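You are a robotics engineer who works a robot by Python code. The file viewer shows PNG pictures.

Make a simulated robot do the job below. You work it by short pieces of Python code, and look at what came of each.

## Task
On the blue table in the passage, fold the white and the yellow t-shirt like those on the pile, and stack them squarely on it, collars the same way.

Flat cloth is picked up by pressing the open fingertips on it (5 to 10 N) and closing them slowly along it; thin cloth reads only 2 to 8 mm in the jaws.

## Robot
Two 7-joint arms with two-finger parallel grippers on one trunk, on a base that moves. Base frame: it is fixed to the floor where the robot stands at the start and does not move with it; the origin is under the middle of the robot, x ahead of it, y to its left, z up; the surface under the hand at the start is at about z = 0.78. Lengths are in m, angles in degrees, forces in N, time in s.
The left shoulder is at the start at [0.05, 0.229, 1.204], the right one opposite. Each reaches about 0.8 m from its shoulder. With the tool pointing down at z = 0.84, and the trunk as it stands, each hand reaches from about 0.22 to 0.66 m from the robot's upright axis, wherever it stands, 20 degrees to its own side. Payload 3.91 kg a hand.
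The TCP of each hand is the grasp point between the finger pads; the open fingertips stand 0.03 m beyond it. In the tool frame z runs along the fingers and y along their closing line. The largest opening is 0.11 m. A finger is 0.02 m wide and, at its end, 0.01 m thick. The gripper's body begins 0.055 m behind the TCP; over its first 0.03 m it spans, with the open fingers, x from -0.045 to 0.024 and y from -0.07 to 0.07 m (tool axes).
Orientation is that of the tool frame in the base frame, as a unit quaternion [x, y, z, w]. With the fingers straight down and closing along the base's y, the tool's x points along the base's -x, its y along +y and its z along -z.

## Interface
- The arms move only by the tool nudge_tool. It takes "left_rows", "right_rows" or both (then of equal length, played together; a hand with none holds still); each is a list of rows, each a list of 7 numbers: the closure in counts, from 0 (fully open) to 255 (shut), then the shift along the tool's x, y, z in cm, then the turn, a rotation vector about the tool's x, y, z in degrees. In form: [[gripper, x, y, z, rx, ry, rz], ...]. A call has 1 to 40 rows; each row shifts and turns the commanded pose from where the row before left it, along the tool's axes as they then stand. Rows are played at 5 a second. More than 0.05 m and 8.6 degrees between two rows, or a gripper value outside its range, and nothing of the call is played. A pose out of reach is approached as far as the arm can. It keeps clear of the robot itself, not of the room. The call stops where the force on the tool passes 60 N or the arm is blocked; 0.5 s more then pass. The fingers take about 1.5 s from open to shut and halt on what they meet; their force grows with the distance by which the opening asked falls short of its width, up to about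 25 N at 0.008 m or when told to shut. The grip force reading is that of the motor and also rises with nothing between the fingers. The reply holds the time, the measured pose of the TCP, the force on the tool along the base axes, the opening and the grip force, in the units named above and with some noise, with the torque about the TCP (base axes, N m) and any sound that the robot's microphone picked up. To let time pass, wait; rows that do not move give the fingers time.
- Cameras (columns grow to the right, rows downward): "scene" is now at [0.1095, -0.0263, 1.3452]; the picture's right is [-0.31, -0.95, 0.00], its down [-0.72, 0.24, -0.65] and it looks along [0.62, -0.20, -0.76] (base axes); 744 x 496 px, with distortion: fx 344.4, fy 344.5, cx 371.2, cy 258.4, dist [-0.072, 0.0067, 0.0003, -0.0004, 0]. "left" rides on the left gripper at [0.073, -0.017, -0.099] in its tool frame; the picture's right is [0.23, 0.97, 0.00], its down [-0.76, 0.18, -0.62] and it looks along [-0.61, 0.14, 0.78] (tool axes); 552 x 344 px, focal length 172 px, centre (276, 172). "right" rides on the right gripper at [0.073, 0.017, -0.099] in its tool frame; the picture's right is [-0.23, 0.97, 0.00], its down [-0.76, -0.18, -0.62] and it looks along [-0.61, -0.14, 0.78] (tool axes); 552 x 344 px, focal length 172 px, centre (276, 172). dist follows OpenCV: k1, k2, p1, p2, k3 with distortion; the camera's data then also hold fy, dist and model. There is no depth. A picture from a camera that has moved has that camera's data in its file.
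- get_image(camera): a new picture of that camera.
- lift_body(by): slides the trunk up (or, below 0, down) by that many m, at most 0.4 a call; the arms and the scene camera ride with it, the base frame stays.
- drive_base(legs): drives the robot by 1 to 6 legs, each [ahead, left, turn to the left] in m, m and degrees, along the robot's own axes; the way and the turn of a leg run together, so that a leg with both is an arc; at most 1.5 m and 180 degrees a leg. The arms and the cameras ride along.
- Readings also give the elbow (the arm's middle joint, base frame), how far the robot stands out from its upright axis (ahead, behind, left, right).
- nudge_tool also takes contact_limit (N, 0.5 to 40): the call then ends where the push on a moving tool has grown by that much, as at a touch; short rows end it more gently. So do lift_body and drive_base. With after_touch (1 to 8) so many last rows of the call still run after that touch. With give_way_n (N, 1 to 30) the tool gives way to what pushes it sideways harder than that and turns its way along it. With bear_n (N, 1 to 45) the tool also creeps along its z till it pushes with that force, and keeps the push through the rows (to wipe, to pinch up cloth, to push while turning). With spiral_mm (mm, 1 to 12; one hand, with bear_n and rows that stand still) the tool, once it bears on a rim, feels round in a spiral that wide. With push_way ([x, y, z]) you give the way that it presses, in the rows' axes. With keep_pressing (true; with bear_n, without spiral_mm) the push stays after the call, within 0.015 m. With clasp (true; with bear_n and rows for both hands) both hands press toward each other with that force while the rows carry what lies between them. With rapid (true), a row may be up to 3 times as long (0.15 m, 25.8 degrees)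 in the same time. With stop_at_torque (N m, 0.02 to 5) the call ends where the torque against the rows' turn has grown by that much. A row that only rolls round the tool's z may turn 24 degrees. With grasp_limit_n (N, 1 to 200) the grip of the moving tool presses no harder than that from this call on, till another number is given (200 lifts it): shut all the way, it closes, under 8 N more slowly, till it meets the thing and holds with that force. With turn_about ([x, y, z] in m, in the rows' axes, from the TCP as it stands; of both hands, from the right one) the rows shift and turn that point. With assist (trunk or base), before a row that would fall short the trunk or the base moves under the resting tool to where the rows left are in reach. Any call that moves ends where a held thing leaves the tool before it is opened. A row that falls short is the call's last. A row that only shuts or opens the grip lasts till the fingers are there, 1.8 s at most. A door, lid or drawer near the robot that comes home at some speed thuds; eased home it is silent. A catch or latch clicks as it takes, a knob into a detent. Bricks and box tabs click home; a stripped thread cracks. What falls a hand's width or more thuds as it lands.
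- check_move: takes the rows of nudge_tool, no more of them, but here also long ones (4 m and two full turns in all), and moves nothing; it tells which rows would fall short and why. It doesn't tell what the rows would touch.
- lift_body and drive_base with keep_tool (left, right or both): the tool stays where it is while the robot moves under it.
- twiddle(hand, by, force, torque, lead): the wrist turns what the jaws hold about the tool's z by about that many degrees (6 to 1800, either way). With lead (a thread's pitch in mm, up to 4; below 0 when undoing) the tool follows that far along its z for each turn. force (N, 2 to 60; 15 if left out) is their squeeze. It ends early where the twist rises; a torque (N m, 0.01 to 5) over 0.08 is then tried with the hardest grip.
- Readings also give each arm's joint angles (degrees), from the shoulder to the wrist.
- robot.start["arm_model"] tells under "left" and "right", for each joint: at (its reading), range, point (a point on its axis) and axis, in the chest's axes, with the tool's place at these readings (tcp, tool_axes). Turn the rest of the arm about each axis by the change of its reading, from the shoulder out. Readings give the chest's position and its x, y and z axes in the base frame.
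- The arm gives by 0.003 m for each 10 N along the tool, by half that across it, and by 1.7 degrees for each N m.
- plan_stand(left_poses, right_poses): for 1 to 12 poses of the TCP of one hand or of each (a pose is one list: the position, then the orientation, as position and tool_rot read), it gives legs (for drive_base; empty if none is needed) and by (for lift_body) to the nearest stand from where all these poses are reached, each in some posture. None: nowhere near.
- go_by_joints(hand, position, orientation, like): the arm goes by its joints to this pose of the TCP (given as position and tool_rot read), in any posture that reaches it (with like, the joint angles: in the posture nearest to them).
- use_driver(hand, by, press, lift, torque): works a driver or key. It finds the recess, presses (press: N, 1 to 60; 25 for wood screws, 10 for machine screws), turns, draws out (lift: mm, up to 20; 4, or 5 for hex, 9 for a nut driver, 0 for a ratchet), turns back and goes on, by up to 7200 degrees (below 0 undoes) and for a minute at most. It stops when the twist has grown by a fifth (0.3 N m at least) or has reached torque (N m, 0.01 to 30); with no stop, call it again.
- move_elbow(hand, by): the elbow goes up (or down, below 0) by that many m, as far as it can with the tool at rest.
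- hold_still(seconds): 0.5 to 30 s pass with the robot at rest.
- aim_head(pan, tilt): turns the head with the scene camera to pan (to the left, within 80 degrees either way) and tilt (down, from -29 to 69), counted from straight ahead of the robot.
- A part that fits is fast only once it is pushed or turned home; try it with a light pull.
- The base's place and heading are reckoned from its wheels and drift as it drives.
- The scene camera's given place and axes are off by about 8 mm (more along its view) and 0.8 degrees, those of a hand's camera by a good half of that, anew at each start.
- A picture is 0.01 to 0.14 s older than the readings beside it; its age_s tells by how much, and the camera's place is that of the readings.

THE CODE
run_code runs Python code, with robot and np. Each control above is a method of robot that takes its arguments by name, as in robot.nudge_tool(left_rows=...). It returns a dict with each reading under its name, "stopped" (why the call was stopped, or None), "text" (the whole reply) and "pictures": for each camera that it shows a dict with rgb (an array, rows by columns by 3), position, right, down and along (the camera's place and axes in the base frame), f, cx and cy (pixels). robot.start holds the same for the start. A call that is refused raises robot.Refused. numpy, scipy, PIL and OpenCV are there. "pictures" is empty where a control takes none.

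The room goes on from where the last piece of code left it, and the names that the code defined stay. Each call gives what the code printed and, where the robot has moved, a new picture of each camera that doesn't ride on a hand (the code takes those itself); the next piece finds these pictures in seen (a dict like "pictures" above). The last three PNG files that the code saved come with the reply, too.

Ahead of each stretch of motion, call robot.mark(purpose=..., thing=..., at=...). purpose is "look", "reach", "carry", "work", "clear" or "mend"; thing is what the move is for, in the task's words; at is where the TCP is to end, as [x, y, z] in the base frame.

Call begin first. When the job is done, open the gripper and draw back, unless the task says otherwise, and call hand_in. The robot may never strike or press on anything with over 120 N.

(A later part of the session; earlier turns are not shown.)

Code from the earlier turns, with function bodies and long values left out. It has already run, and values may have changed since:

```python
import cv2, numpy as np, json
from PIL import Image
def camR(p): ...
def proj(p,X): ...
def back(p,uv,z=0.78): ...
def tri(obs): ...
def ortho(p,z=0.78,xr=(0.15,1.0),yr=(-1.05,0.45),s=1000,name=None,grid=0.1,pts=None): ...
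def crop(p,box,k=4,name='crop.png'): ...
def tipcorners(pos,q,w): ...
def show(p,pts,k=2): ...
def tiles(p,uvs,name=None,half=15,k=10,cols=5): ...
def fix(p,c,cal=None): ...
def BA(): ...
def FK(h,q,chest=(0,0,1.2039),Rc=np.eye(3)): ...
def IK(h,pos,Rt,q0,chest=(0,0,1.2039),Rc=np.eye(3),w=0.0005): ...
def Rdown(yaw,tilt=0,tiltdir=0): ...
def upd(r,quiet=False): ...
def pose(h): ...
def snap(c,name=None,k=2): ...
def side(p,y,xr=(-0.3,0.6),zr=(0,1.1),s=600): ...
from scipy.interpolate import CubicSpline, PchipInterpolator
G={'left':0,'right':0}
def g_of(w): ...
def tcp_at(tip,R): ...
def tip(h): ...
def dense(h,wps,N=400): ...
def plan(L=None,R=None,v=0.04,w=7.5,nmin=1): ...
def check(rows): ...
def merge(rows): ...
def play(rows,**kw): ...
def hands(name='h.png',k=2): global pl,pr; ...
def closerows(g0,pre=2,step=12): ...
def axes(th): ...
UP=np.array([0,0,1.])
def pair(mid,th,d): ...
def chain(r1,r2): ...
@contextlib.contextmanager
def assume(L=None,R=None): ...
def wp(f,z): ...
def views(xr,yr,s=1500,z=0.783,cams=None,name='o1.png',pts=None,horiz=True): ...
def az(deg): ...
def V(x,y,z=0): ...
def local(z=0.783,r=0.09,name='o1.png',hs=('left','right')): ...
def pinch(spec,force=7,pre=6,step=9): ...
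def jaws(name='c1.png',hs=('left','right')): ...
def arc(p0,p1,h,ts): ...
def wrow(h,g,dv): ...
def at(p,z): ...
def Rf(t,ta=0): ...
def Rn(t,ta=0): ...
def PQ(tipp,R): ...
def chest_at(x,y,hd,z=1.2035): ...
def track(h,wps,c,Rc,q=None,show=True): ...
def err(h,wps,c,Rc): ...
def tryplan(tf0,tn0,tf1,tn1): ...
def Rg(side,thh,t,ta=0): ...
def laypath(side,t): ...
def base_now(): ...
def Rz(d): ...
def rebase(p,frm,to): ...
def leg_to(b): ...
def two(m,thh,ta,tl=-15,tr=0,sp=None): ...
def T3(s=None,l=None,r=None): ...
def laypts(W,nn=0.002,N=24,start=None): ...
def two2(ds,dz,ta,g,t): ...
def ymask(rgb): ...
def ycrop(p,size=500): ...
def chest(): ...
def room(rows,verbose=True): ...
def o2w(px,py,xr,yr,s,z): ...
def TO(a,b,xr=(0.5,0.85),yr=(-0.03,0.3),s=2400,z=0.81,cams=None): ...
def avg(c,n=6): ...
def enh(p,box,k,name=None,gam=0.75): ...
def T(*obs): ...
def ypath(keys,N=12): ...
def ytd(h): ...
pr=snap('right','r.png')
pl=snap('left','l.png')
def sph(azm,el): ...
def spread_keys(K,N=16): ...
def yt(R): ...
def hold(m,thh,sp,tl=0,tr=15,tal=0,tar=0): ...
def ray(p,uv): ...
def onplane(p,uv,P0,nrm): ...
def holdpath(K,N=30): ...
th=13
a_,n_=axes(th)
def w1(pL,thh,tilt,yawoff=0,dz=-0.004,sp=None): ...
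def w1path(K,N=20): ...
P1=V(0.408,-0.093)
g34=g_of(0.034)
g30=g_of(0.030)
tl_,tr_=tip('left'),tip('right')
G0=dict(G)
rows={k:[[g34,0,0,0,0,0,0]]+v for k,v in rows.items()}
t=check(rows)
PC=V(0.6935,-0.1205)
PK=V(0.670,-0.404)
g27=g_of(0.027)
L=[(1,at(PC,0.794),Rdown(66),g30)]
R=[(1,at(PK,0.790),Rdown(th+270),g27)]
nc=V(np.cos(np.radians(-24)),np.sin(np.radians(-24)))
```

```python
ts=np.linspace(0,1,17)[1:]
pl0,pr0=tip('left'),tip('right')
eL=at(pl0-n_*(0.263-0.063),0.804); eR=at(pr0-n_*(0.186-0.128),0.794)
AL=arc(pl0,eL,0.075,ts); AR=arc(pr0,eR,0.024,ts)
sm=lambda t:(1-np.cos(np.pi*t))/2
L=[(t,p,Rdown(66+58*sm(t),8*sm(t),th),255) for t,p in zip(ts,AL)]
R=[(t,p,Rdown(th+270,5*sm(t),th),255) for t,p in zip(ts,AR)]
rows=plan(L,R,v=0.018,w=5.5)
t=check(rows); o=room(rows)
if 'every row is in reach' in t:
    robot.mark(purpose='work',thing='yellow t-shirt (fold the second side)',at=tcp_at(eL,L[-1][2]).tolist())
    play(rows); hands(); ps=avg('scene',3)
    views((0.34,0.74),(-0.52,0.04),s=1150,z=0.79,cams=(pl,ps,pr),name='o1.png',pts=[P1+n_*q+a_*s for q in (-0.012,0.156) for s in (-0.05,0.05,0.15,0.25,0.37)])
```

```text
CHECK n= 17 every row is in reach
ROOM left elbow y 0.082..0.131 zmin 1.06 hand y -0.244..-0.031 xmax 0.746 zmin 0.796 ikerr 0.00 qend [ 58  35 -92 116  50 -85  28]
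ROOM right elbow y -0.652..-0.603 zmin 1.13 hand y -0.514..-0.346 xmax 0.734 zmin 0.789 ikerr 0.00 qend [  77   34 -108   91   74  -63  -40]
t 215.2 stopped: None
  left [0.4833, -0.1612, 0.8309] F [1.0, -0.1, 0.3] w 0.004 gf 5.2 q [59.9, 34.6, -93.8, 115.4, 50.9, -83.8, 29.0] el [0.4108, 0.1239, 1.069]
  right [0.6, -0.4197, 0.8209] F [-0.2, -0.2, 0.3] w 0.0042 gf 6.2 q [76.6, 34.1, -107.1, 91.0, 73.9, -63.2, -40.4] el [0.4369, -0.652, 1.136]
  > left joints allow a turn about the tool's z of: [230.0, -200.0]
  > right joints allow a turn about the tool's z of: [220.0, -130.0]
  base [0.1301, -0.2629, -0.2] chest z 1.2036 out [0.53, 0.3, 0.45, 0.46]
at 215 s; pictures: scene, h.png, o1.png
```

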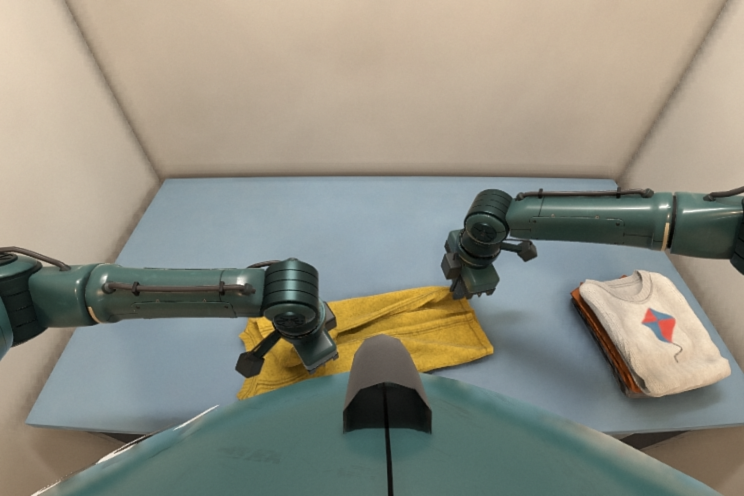

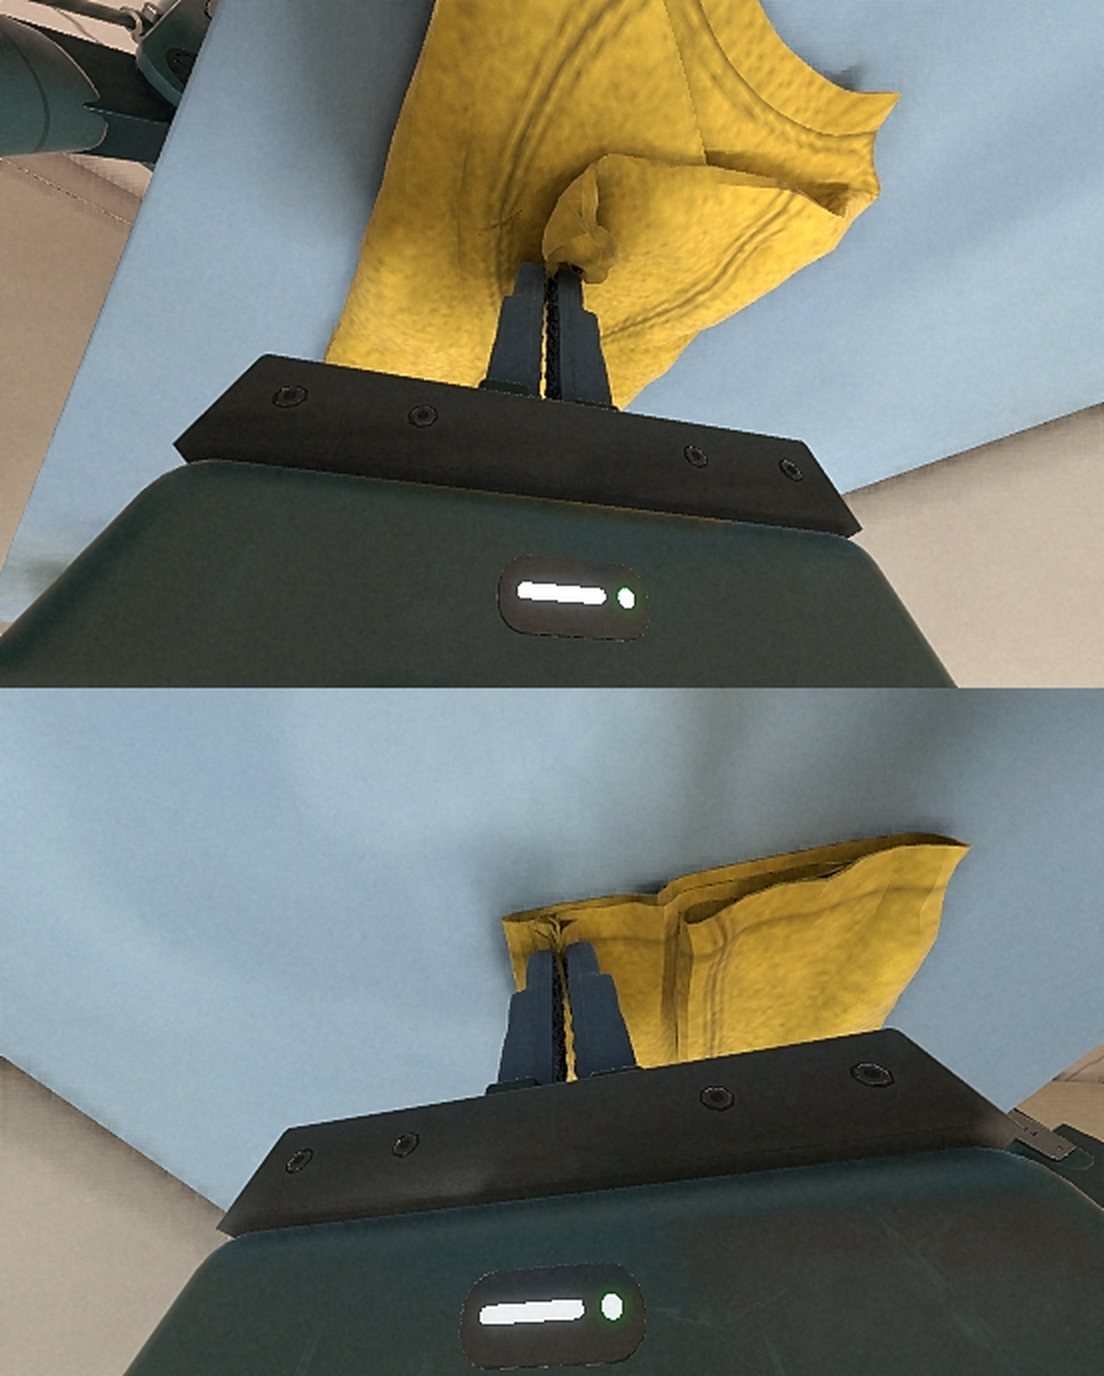

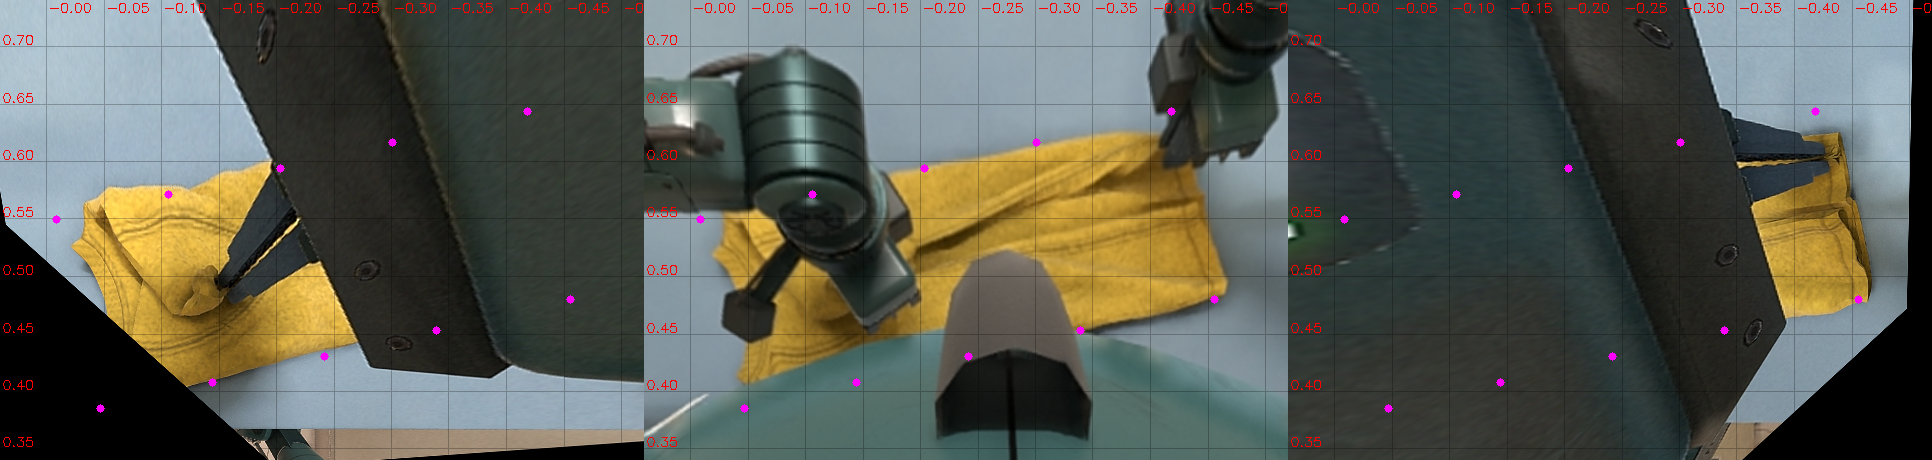

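```python
g28=g_of(0.028)
robot.mark(purpose='work',thing='yellow t-shirt (let the second side lie flat)',at=pose('left')[0].tolist())
play({'left_rows':[[g28,0,0,0,0,0,0]]*2,'right_rows':[[g28,0,0,0,0,0,0]]*2})
hands(); 
ims=[cv2.resize(p['rgb'][50:190,190:370],None,fx=5,fy=5,interpolation=cv2.INTER_CUBIC) for p in (pl,pr)]
Image.fromarray(np.hstack(ims)).save('c1.png'); print(tip('left'),tip('right'))
```

```text
t 216.4 stopped: None
  left [0.4832, -0.1611, 0.8309] F [0.8, 0.1, 0.1] w 0.0279 gf 0.1 q [59.9, 34.7, -93.8, 115.4, 50.9, -83.8, 28.9] el [0.4108, 0.1239, 1.069]
  right [0.6001, -0.4196, 0.821] F [-0.2, -0.6, 0.2] w 0.0281 gf 0.1 q [76.6, 34.1, -107.0, 91.0, 73.9, -63.2, -40.4] el [0.4369, -0.652, 1.136]
  > left joints allow a turn about the tool's z of: [230.0, -200.0]
  > right joints allow a turn about the tool's z of: [220.0, -130.0]
  base [0.1301, -0.2629, -0.2] chest z 1.2036 out [0.53, 0.3, 0.45, 0.46]
[ 0.487 -0.16   0.801] [ 0.602 -0.419  0.791]
at 216 s; pictures: scene, h.png, c1.png
```

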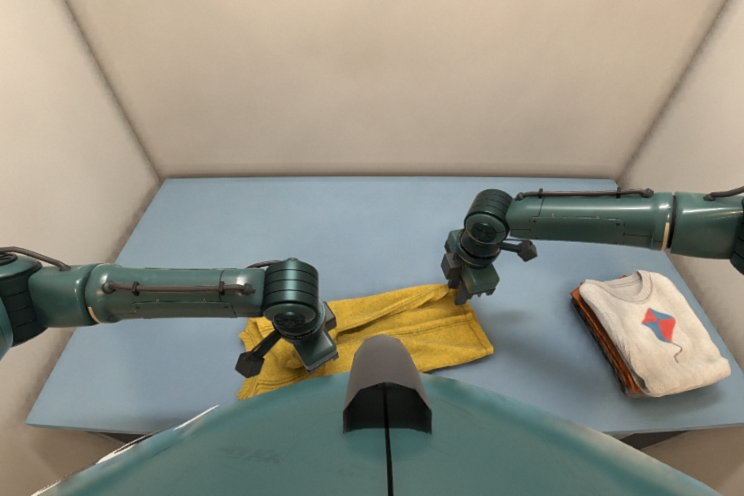

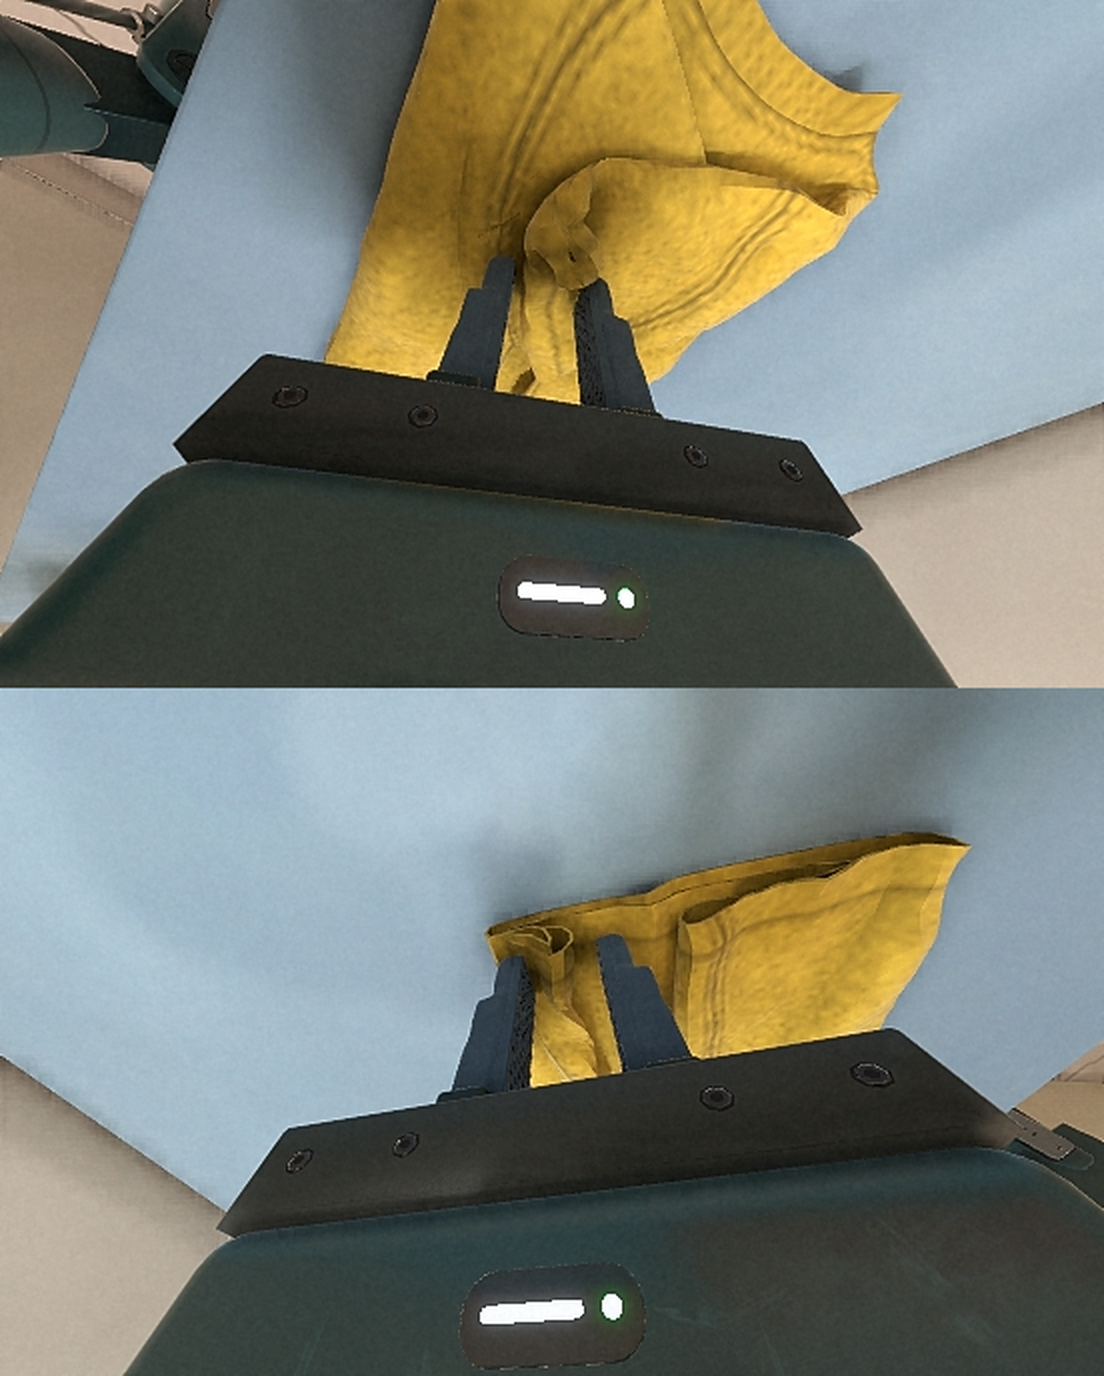

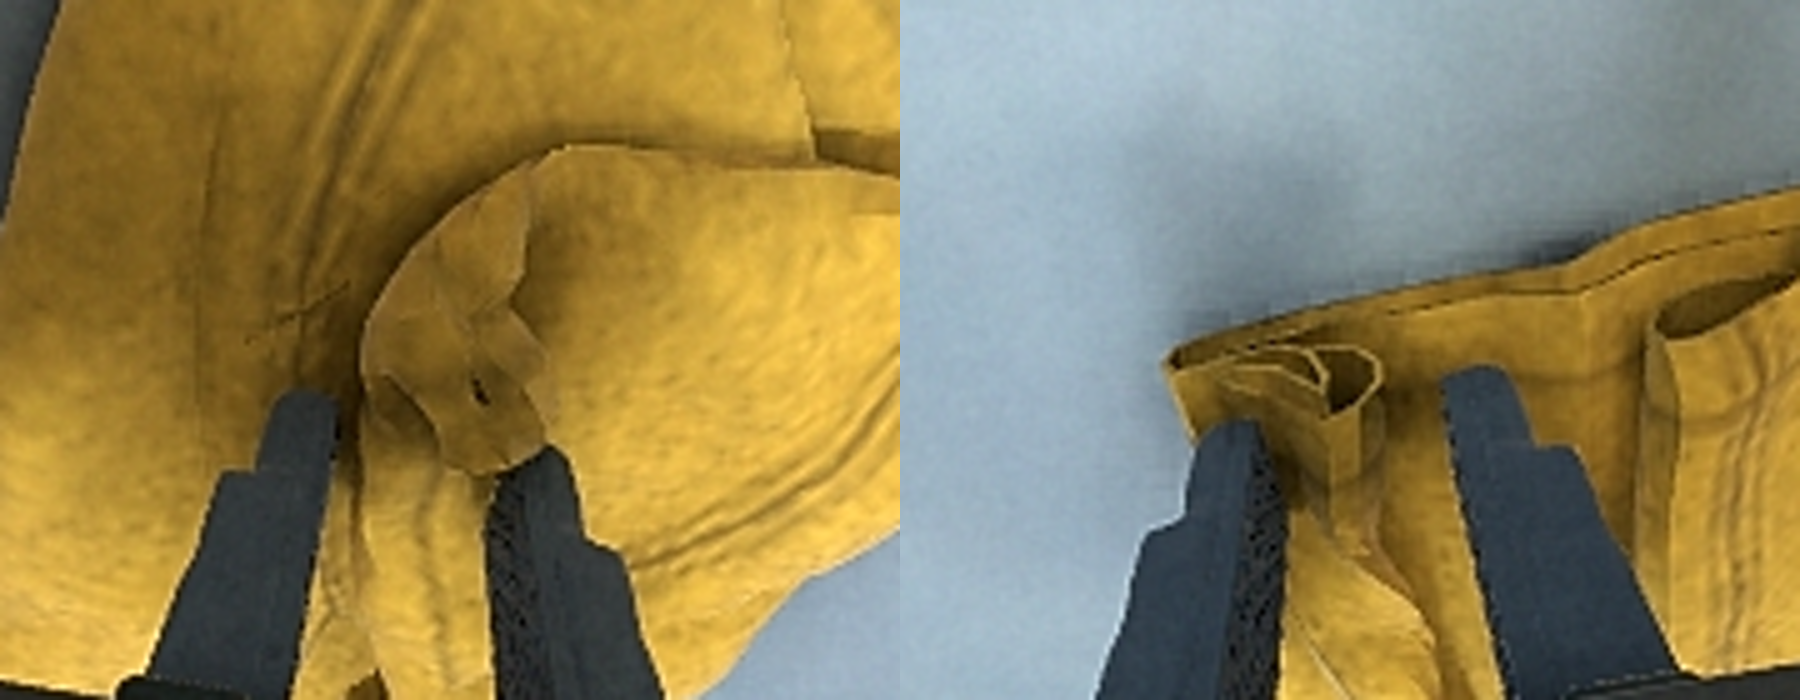

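```python
tl_,tr_=tip('left'),tip('right'); bd=V(np.cos(np.radians(205)),np.sin(np.radians(205)))
yl=ytd('left'); print(yl,ytd('right'))
def tp(keys,dirn,N=16):
    ts=[k[0] for k in keys]; f=PchipInterpolator(ts,np.array([np.r_[k[1],k[2:]] for k in keys]))
    return [(t,f(t)[:3],Rdown(f(t)[3],f(t)[4],dirn),int(round(f(t)[5]))) for t in np.linspace(0,1,N+1)[1:]]
L=tp([(0,tl_,124,8,g28),(0.3,at(tl_+bd*0.012,0.803),122,-10,g28),(0.55,at(tl_+bd*0.032,0.804),120,-12,g28),(0.78,at(tl_+bd*0.052,0.806),118,-12,g28),(1,at(tl_+bd*0.056,0.84),116,-8,g28)],20)
R=tp([(0,tr_,th+270,5,g28),(0.3,at(tr_-n_*0.010,0.7945),th+270,-14,g28),(0.55,at(tr_-n_*0.030,0.7965),th+270,-17,g28),(0.78,at(tr_-n_*0.050,0.798),th+270,-17,g28),(1,at(tr_-n_*0.055,0.832),th+270,-12,g28)],th)
rows=plan(L,R,v=0.009,w=5)
t=check(rows); o=room(rows)
if 'every row is in reach' in t:
    robot.mark(purpose='work',thing='yellow t-shirt (smooth cuff and hem corner flat)',at=tcp_at(L[-1][1],L[-1][2]).tolist())
    play(rows); hands(); ps=avg('scene',3)
    views((0.34,0.74),(-0.52,0.04),s=1150,z=0.79,cams=(pl,ps,pr),name='o1.png',pts=[P1+n_*q+a_*s for q in (-0.012,0.156) for s in (-0.05,0.05,0.15,0.25,0.37)])
```

```text
(np.float64(124.04422128940568), np.float64(7.5433770777280404), np.float64(16.40605073630361)) (np.float64(283.0027721477237), np.float64(4.242876195326471), np.float64(13.08333072903988))
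CHECK n= 14 every row is in reach
ROOM left elbow y 0.122..0.127 zmin 1.06 hand y -0.253..-0.079 xmax 0.579 zmin 0.792 ikerr 0.00 qend [ 61  34 -88 118  70 -86  20]
ROOM right elbow y -0.657..-0.614 zmin 1.13 hand y -0.518..-0.355 xmax 0.695 zmin 0.779 ikerr 0.00 qend [  79   35 -104   93   89  -79  -45]
t 219.7 stopped: None
  left [0.4405, -0.1827, 0.869] F [0.6, 0.2, -0.3] w 0.0279 gf 0.1 q [61.5, 34.2, -88.5, 117.9, 70.2, -86.3, 19.8] el [0.4169, 0.122, 1.0759]
  right [0.5548, -0.4305, 0.8609] F [0.0, -0.7, -0.2] w 0.0281 gf 0.1 q [81.1, 35.1, -106.3, 93.4, 89.8, -77.3, -44.8] el [0.439, -0.656, 1.1561]
  > left joints allow a turn about the tool's z of: [190.0, -170.0]
  > right joints allow a turn about the tool's z of: [210.0, -120.0]
  base [0.1301, -0.2629, -0.2] chest z 1.2029 out [0.52, 0.3, 0.44, 0.46]
at 220 s; pictures: scene, h.png, o1.png
```

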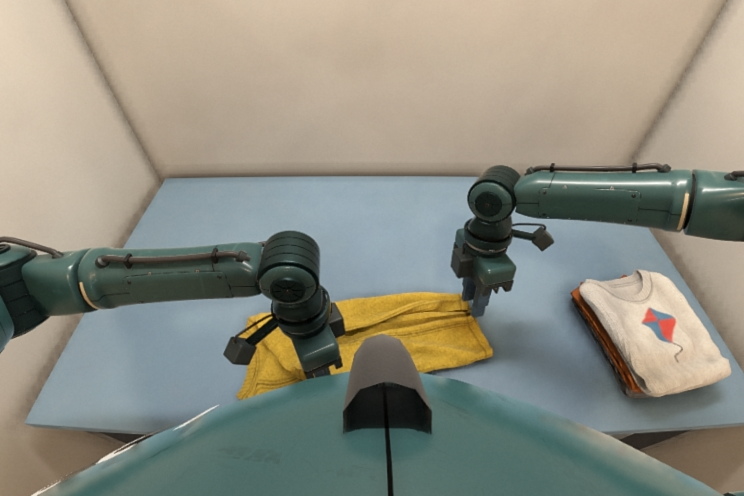

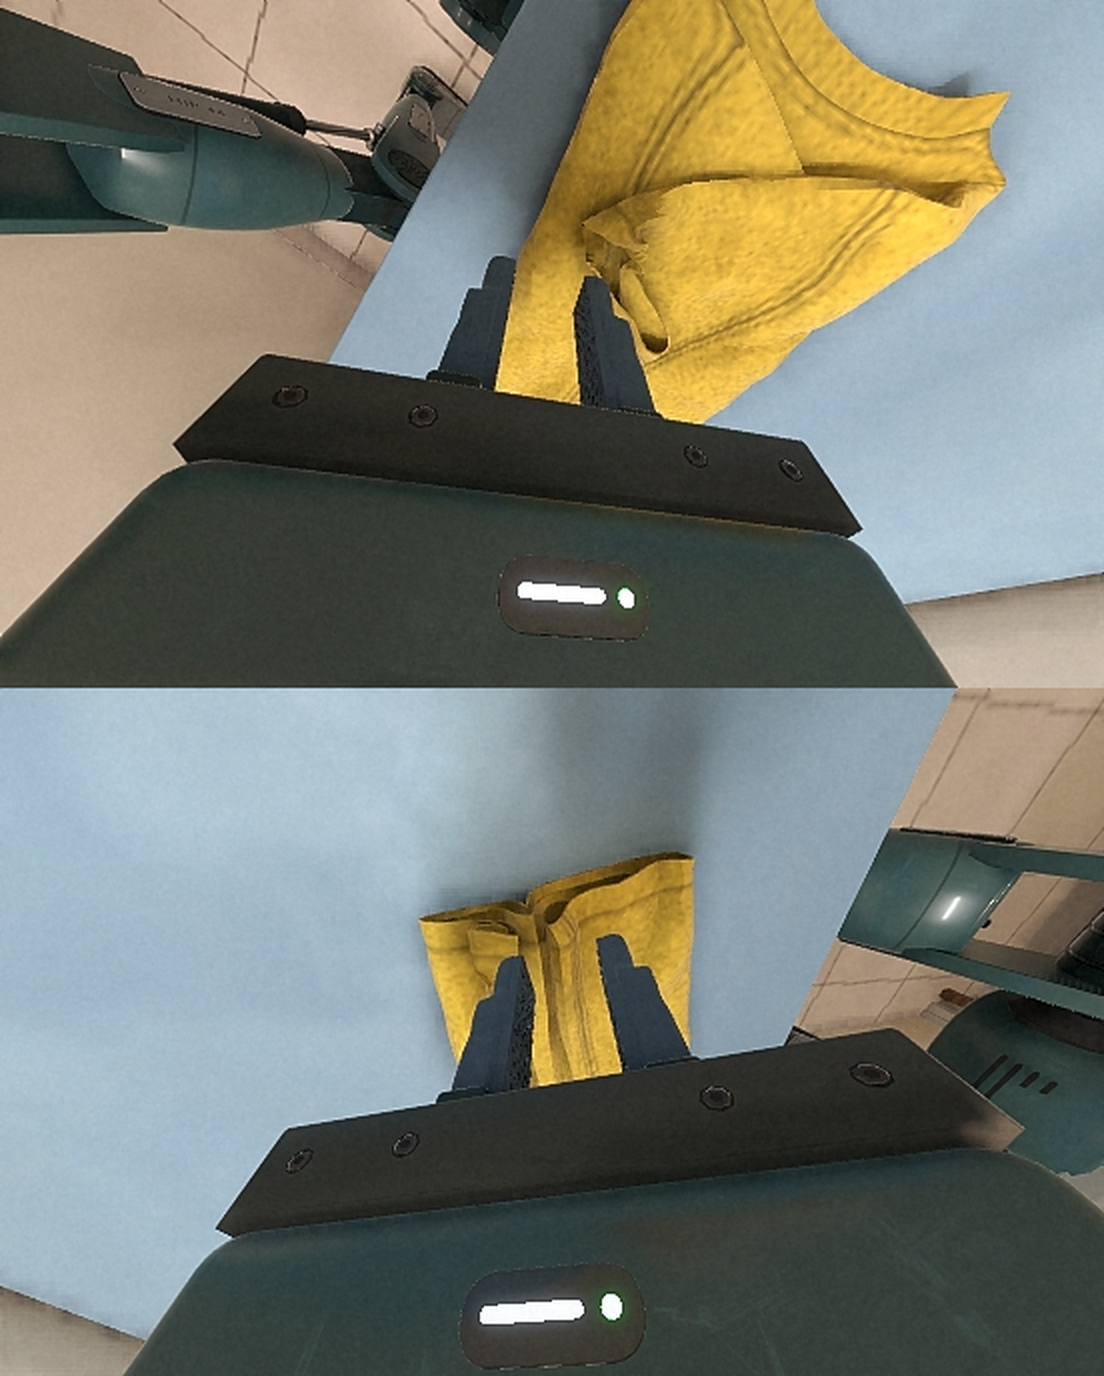

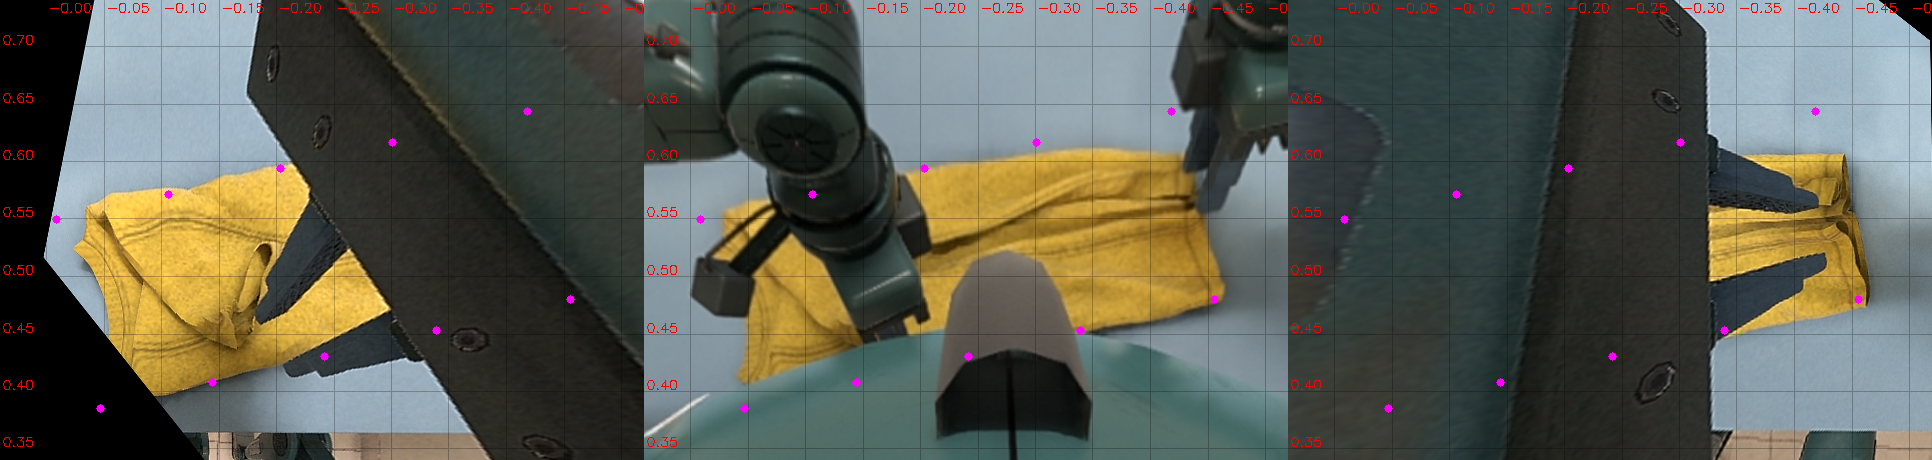

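```python
pra=avg('right',4); pla=avg('left',4)
im=cv2.resize(pra['rgb'][70:210,195:365],None,fx=8,fy=8,interpolation=cv2.INTER_CUBIC); 
im=np.clip((im.astype(float)-10)*1.25,0,255).astype(np.uint8); Image.fromarray(im).save('c1.png')
im=cv2.resize(pla['rgb'][70:210,240:410],None,fx=7,fy=7,interpolation=cv2.INTER_CUBIC); Image.fromarray(im).save('c2.png')
im=cv2.resize(ps['rgb'][275:385,325:515],None,fx=7,fy=7,interpolation=cv2.INTER_CUBIC); Image.fromarray(im).save('c3.png')
```

```text
at 220 s; pictures: c1.png, c2.png, c3.png
```

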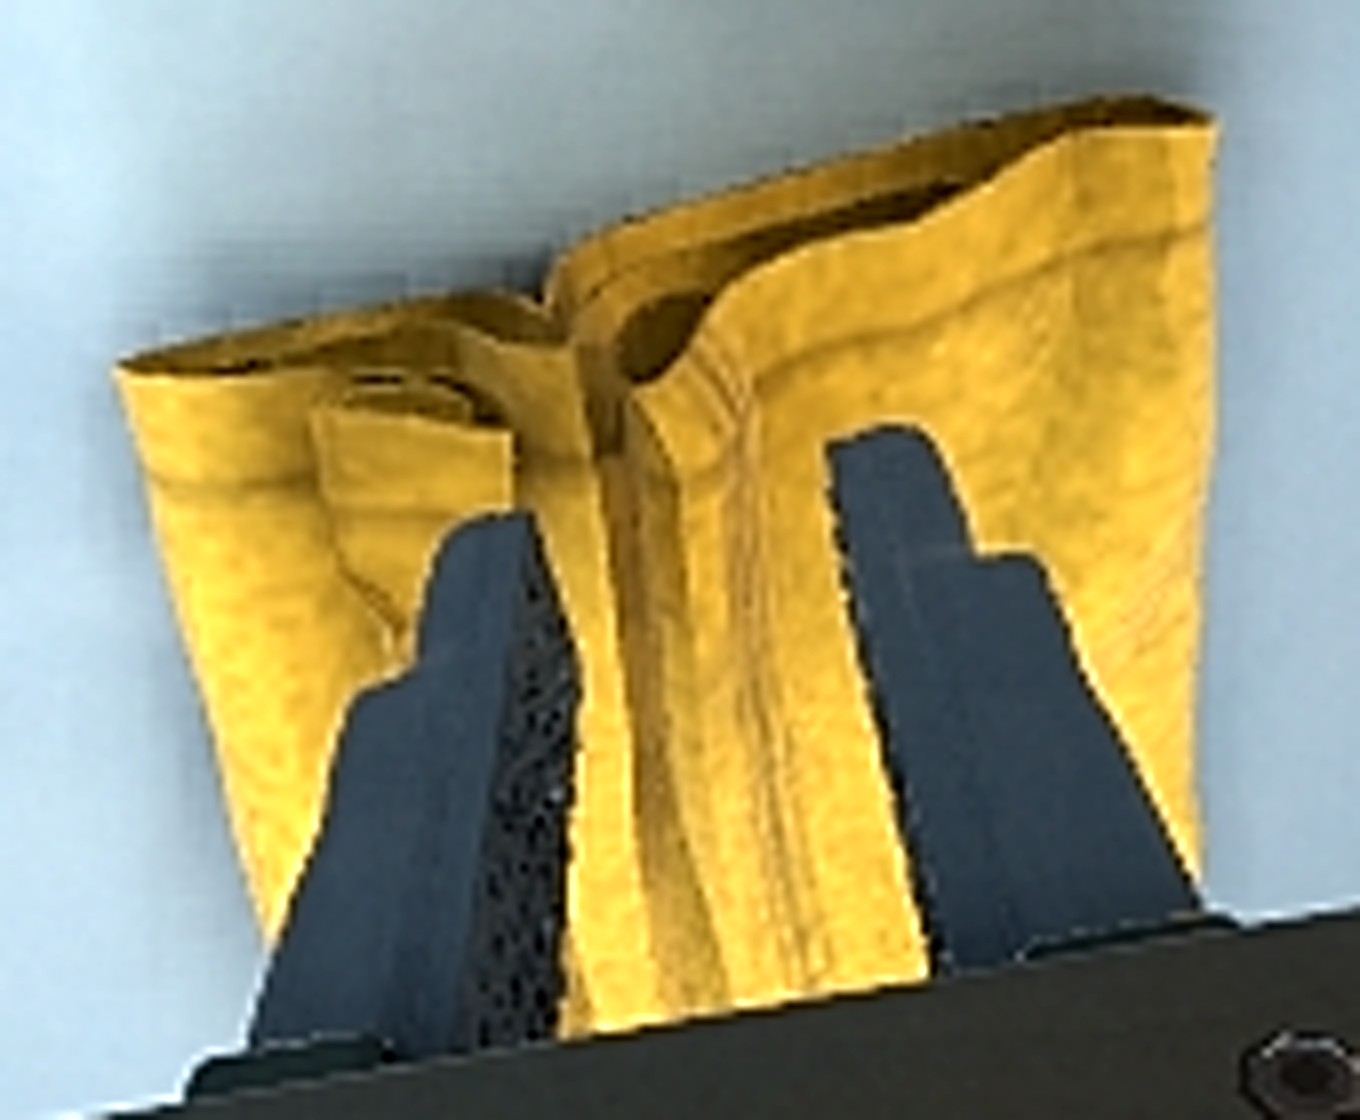

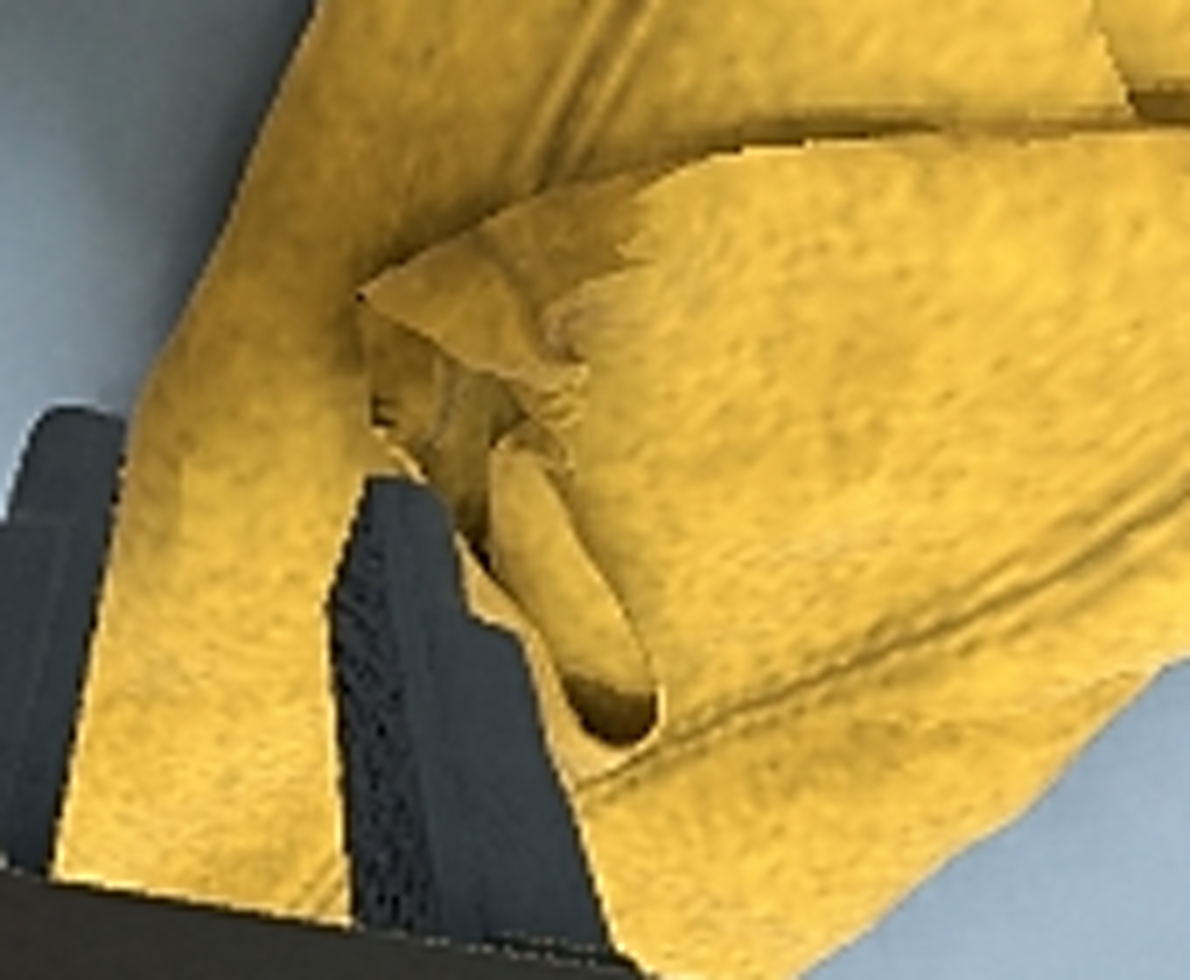

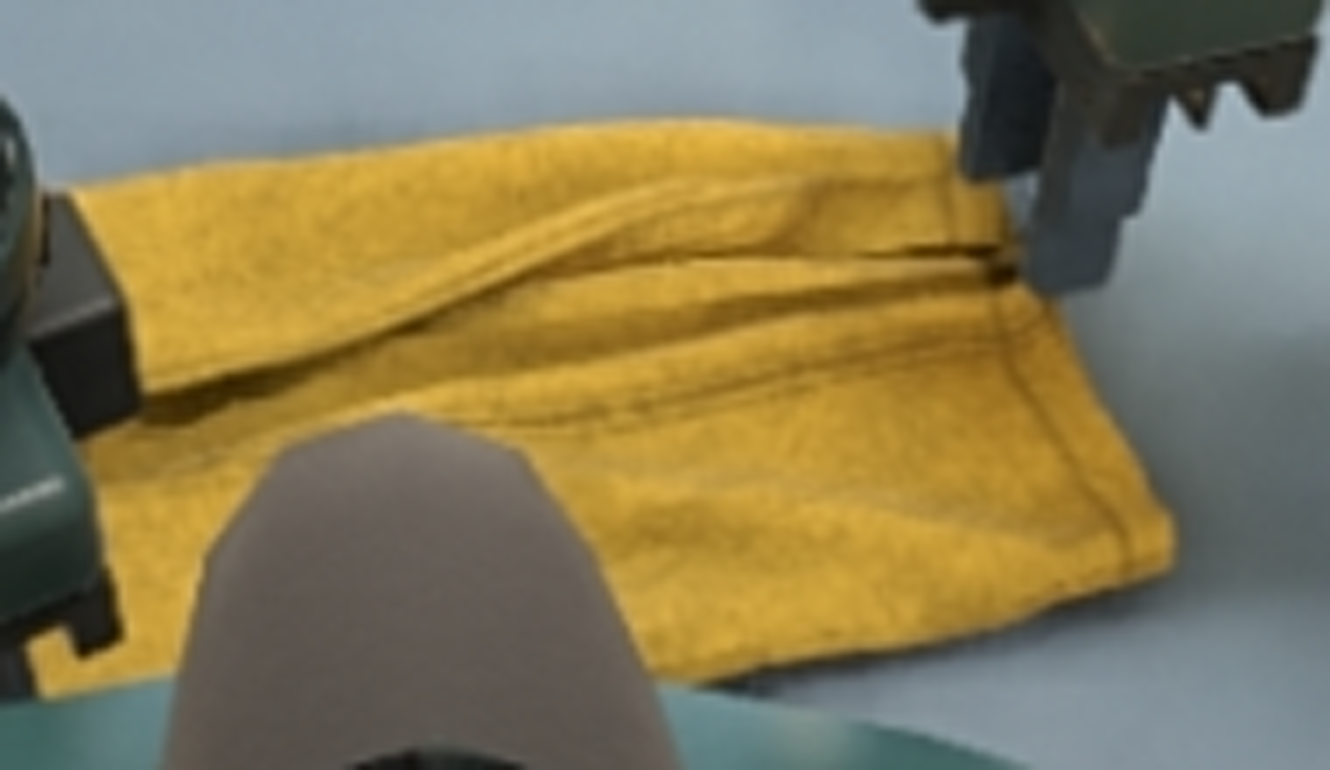

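```python
tl_,tr_=tip('left'),tip('right'); g12=g_of(0.014); gcl=250
L=ypath([(0,tl_,116,8,193,g28),(0.5,V(0.495,-0.165,0.852),90,4,193,g12),(1,V(0.553,-0.157,0.832),58,0.01,193,g12)],N=14)
R=tp([(0,tr_,th+270,-12,g28),(0.6,V(0.588,-0.414,0.826),th+270,-9,gcl),(1,V(0.595,-0.411,0.812),th+270,-8,gcl)],th,14)
rows=plan(L,R,v=0.025,w=7)
t=check(rows)
if 'every row is in reach' in t:
    robot.mark(purpose='mend',thing='yellow t-shirt (flipped corners of cuff and hem)',at=tcp_at(L[-1][1],L[-1][2]).tolist())
    pl_old,pr_old=pla,pra
    play(rows); hands(); ps=avg('scene',3); pla=avg('left',3); pra=avg('right',3)
    im1=cv2.resize(pla['rgb'][60:200,190:360],None,fx=5,fy=5,interpolation=cv2.INTER_CUBIC); im2=cv2.resize(pra['rgb'][60:200,220:390],None,fx=5,fy=5,interpolation=cv2.INTER_CUBIC)
    Image.fromarray(np.hstack([im1,im2])).save('c1.png'); local(z=0.795,r=0.08)
```

```text
CHECK n= 10 every row is in reach
t 222.1 stopped: None
  left [0.5523, -0.1567, 0.8623] F [0.2, 0.1, 0.0] w 0.0137 gf 0.1 q [70.4, 32.8, -93.0, 101.1, 70.9, -79.9, -51.5] el [0.437, 0.1149, 1.111]
  right [0.5987, -0.4099, 0.841] F [-0.2, -0.7, -0.1] w 0.0019 gf 0.2 q [78.4, 28.4, -104.9, 81.9, 88.1, -74.6, -48.8] el [0.4541, -0.6239, 1.141]
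  > left joints allow a turn about the tool's z of: [120.0, -250.0]
  > right joints allow a turn about the tool's z of: [220.0, -120.0]
  base [0.1301, -0.2629, -0.2] chest z 1.2026 out [0.55, 0.3, 0.44, 0.43]
at 222 s; pictures: scene, h.png, c1.png, o1.png
```

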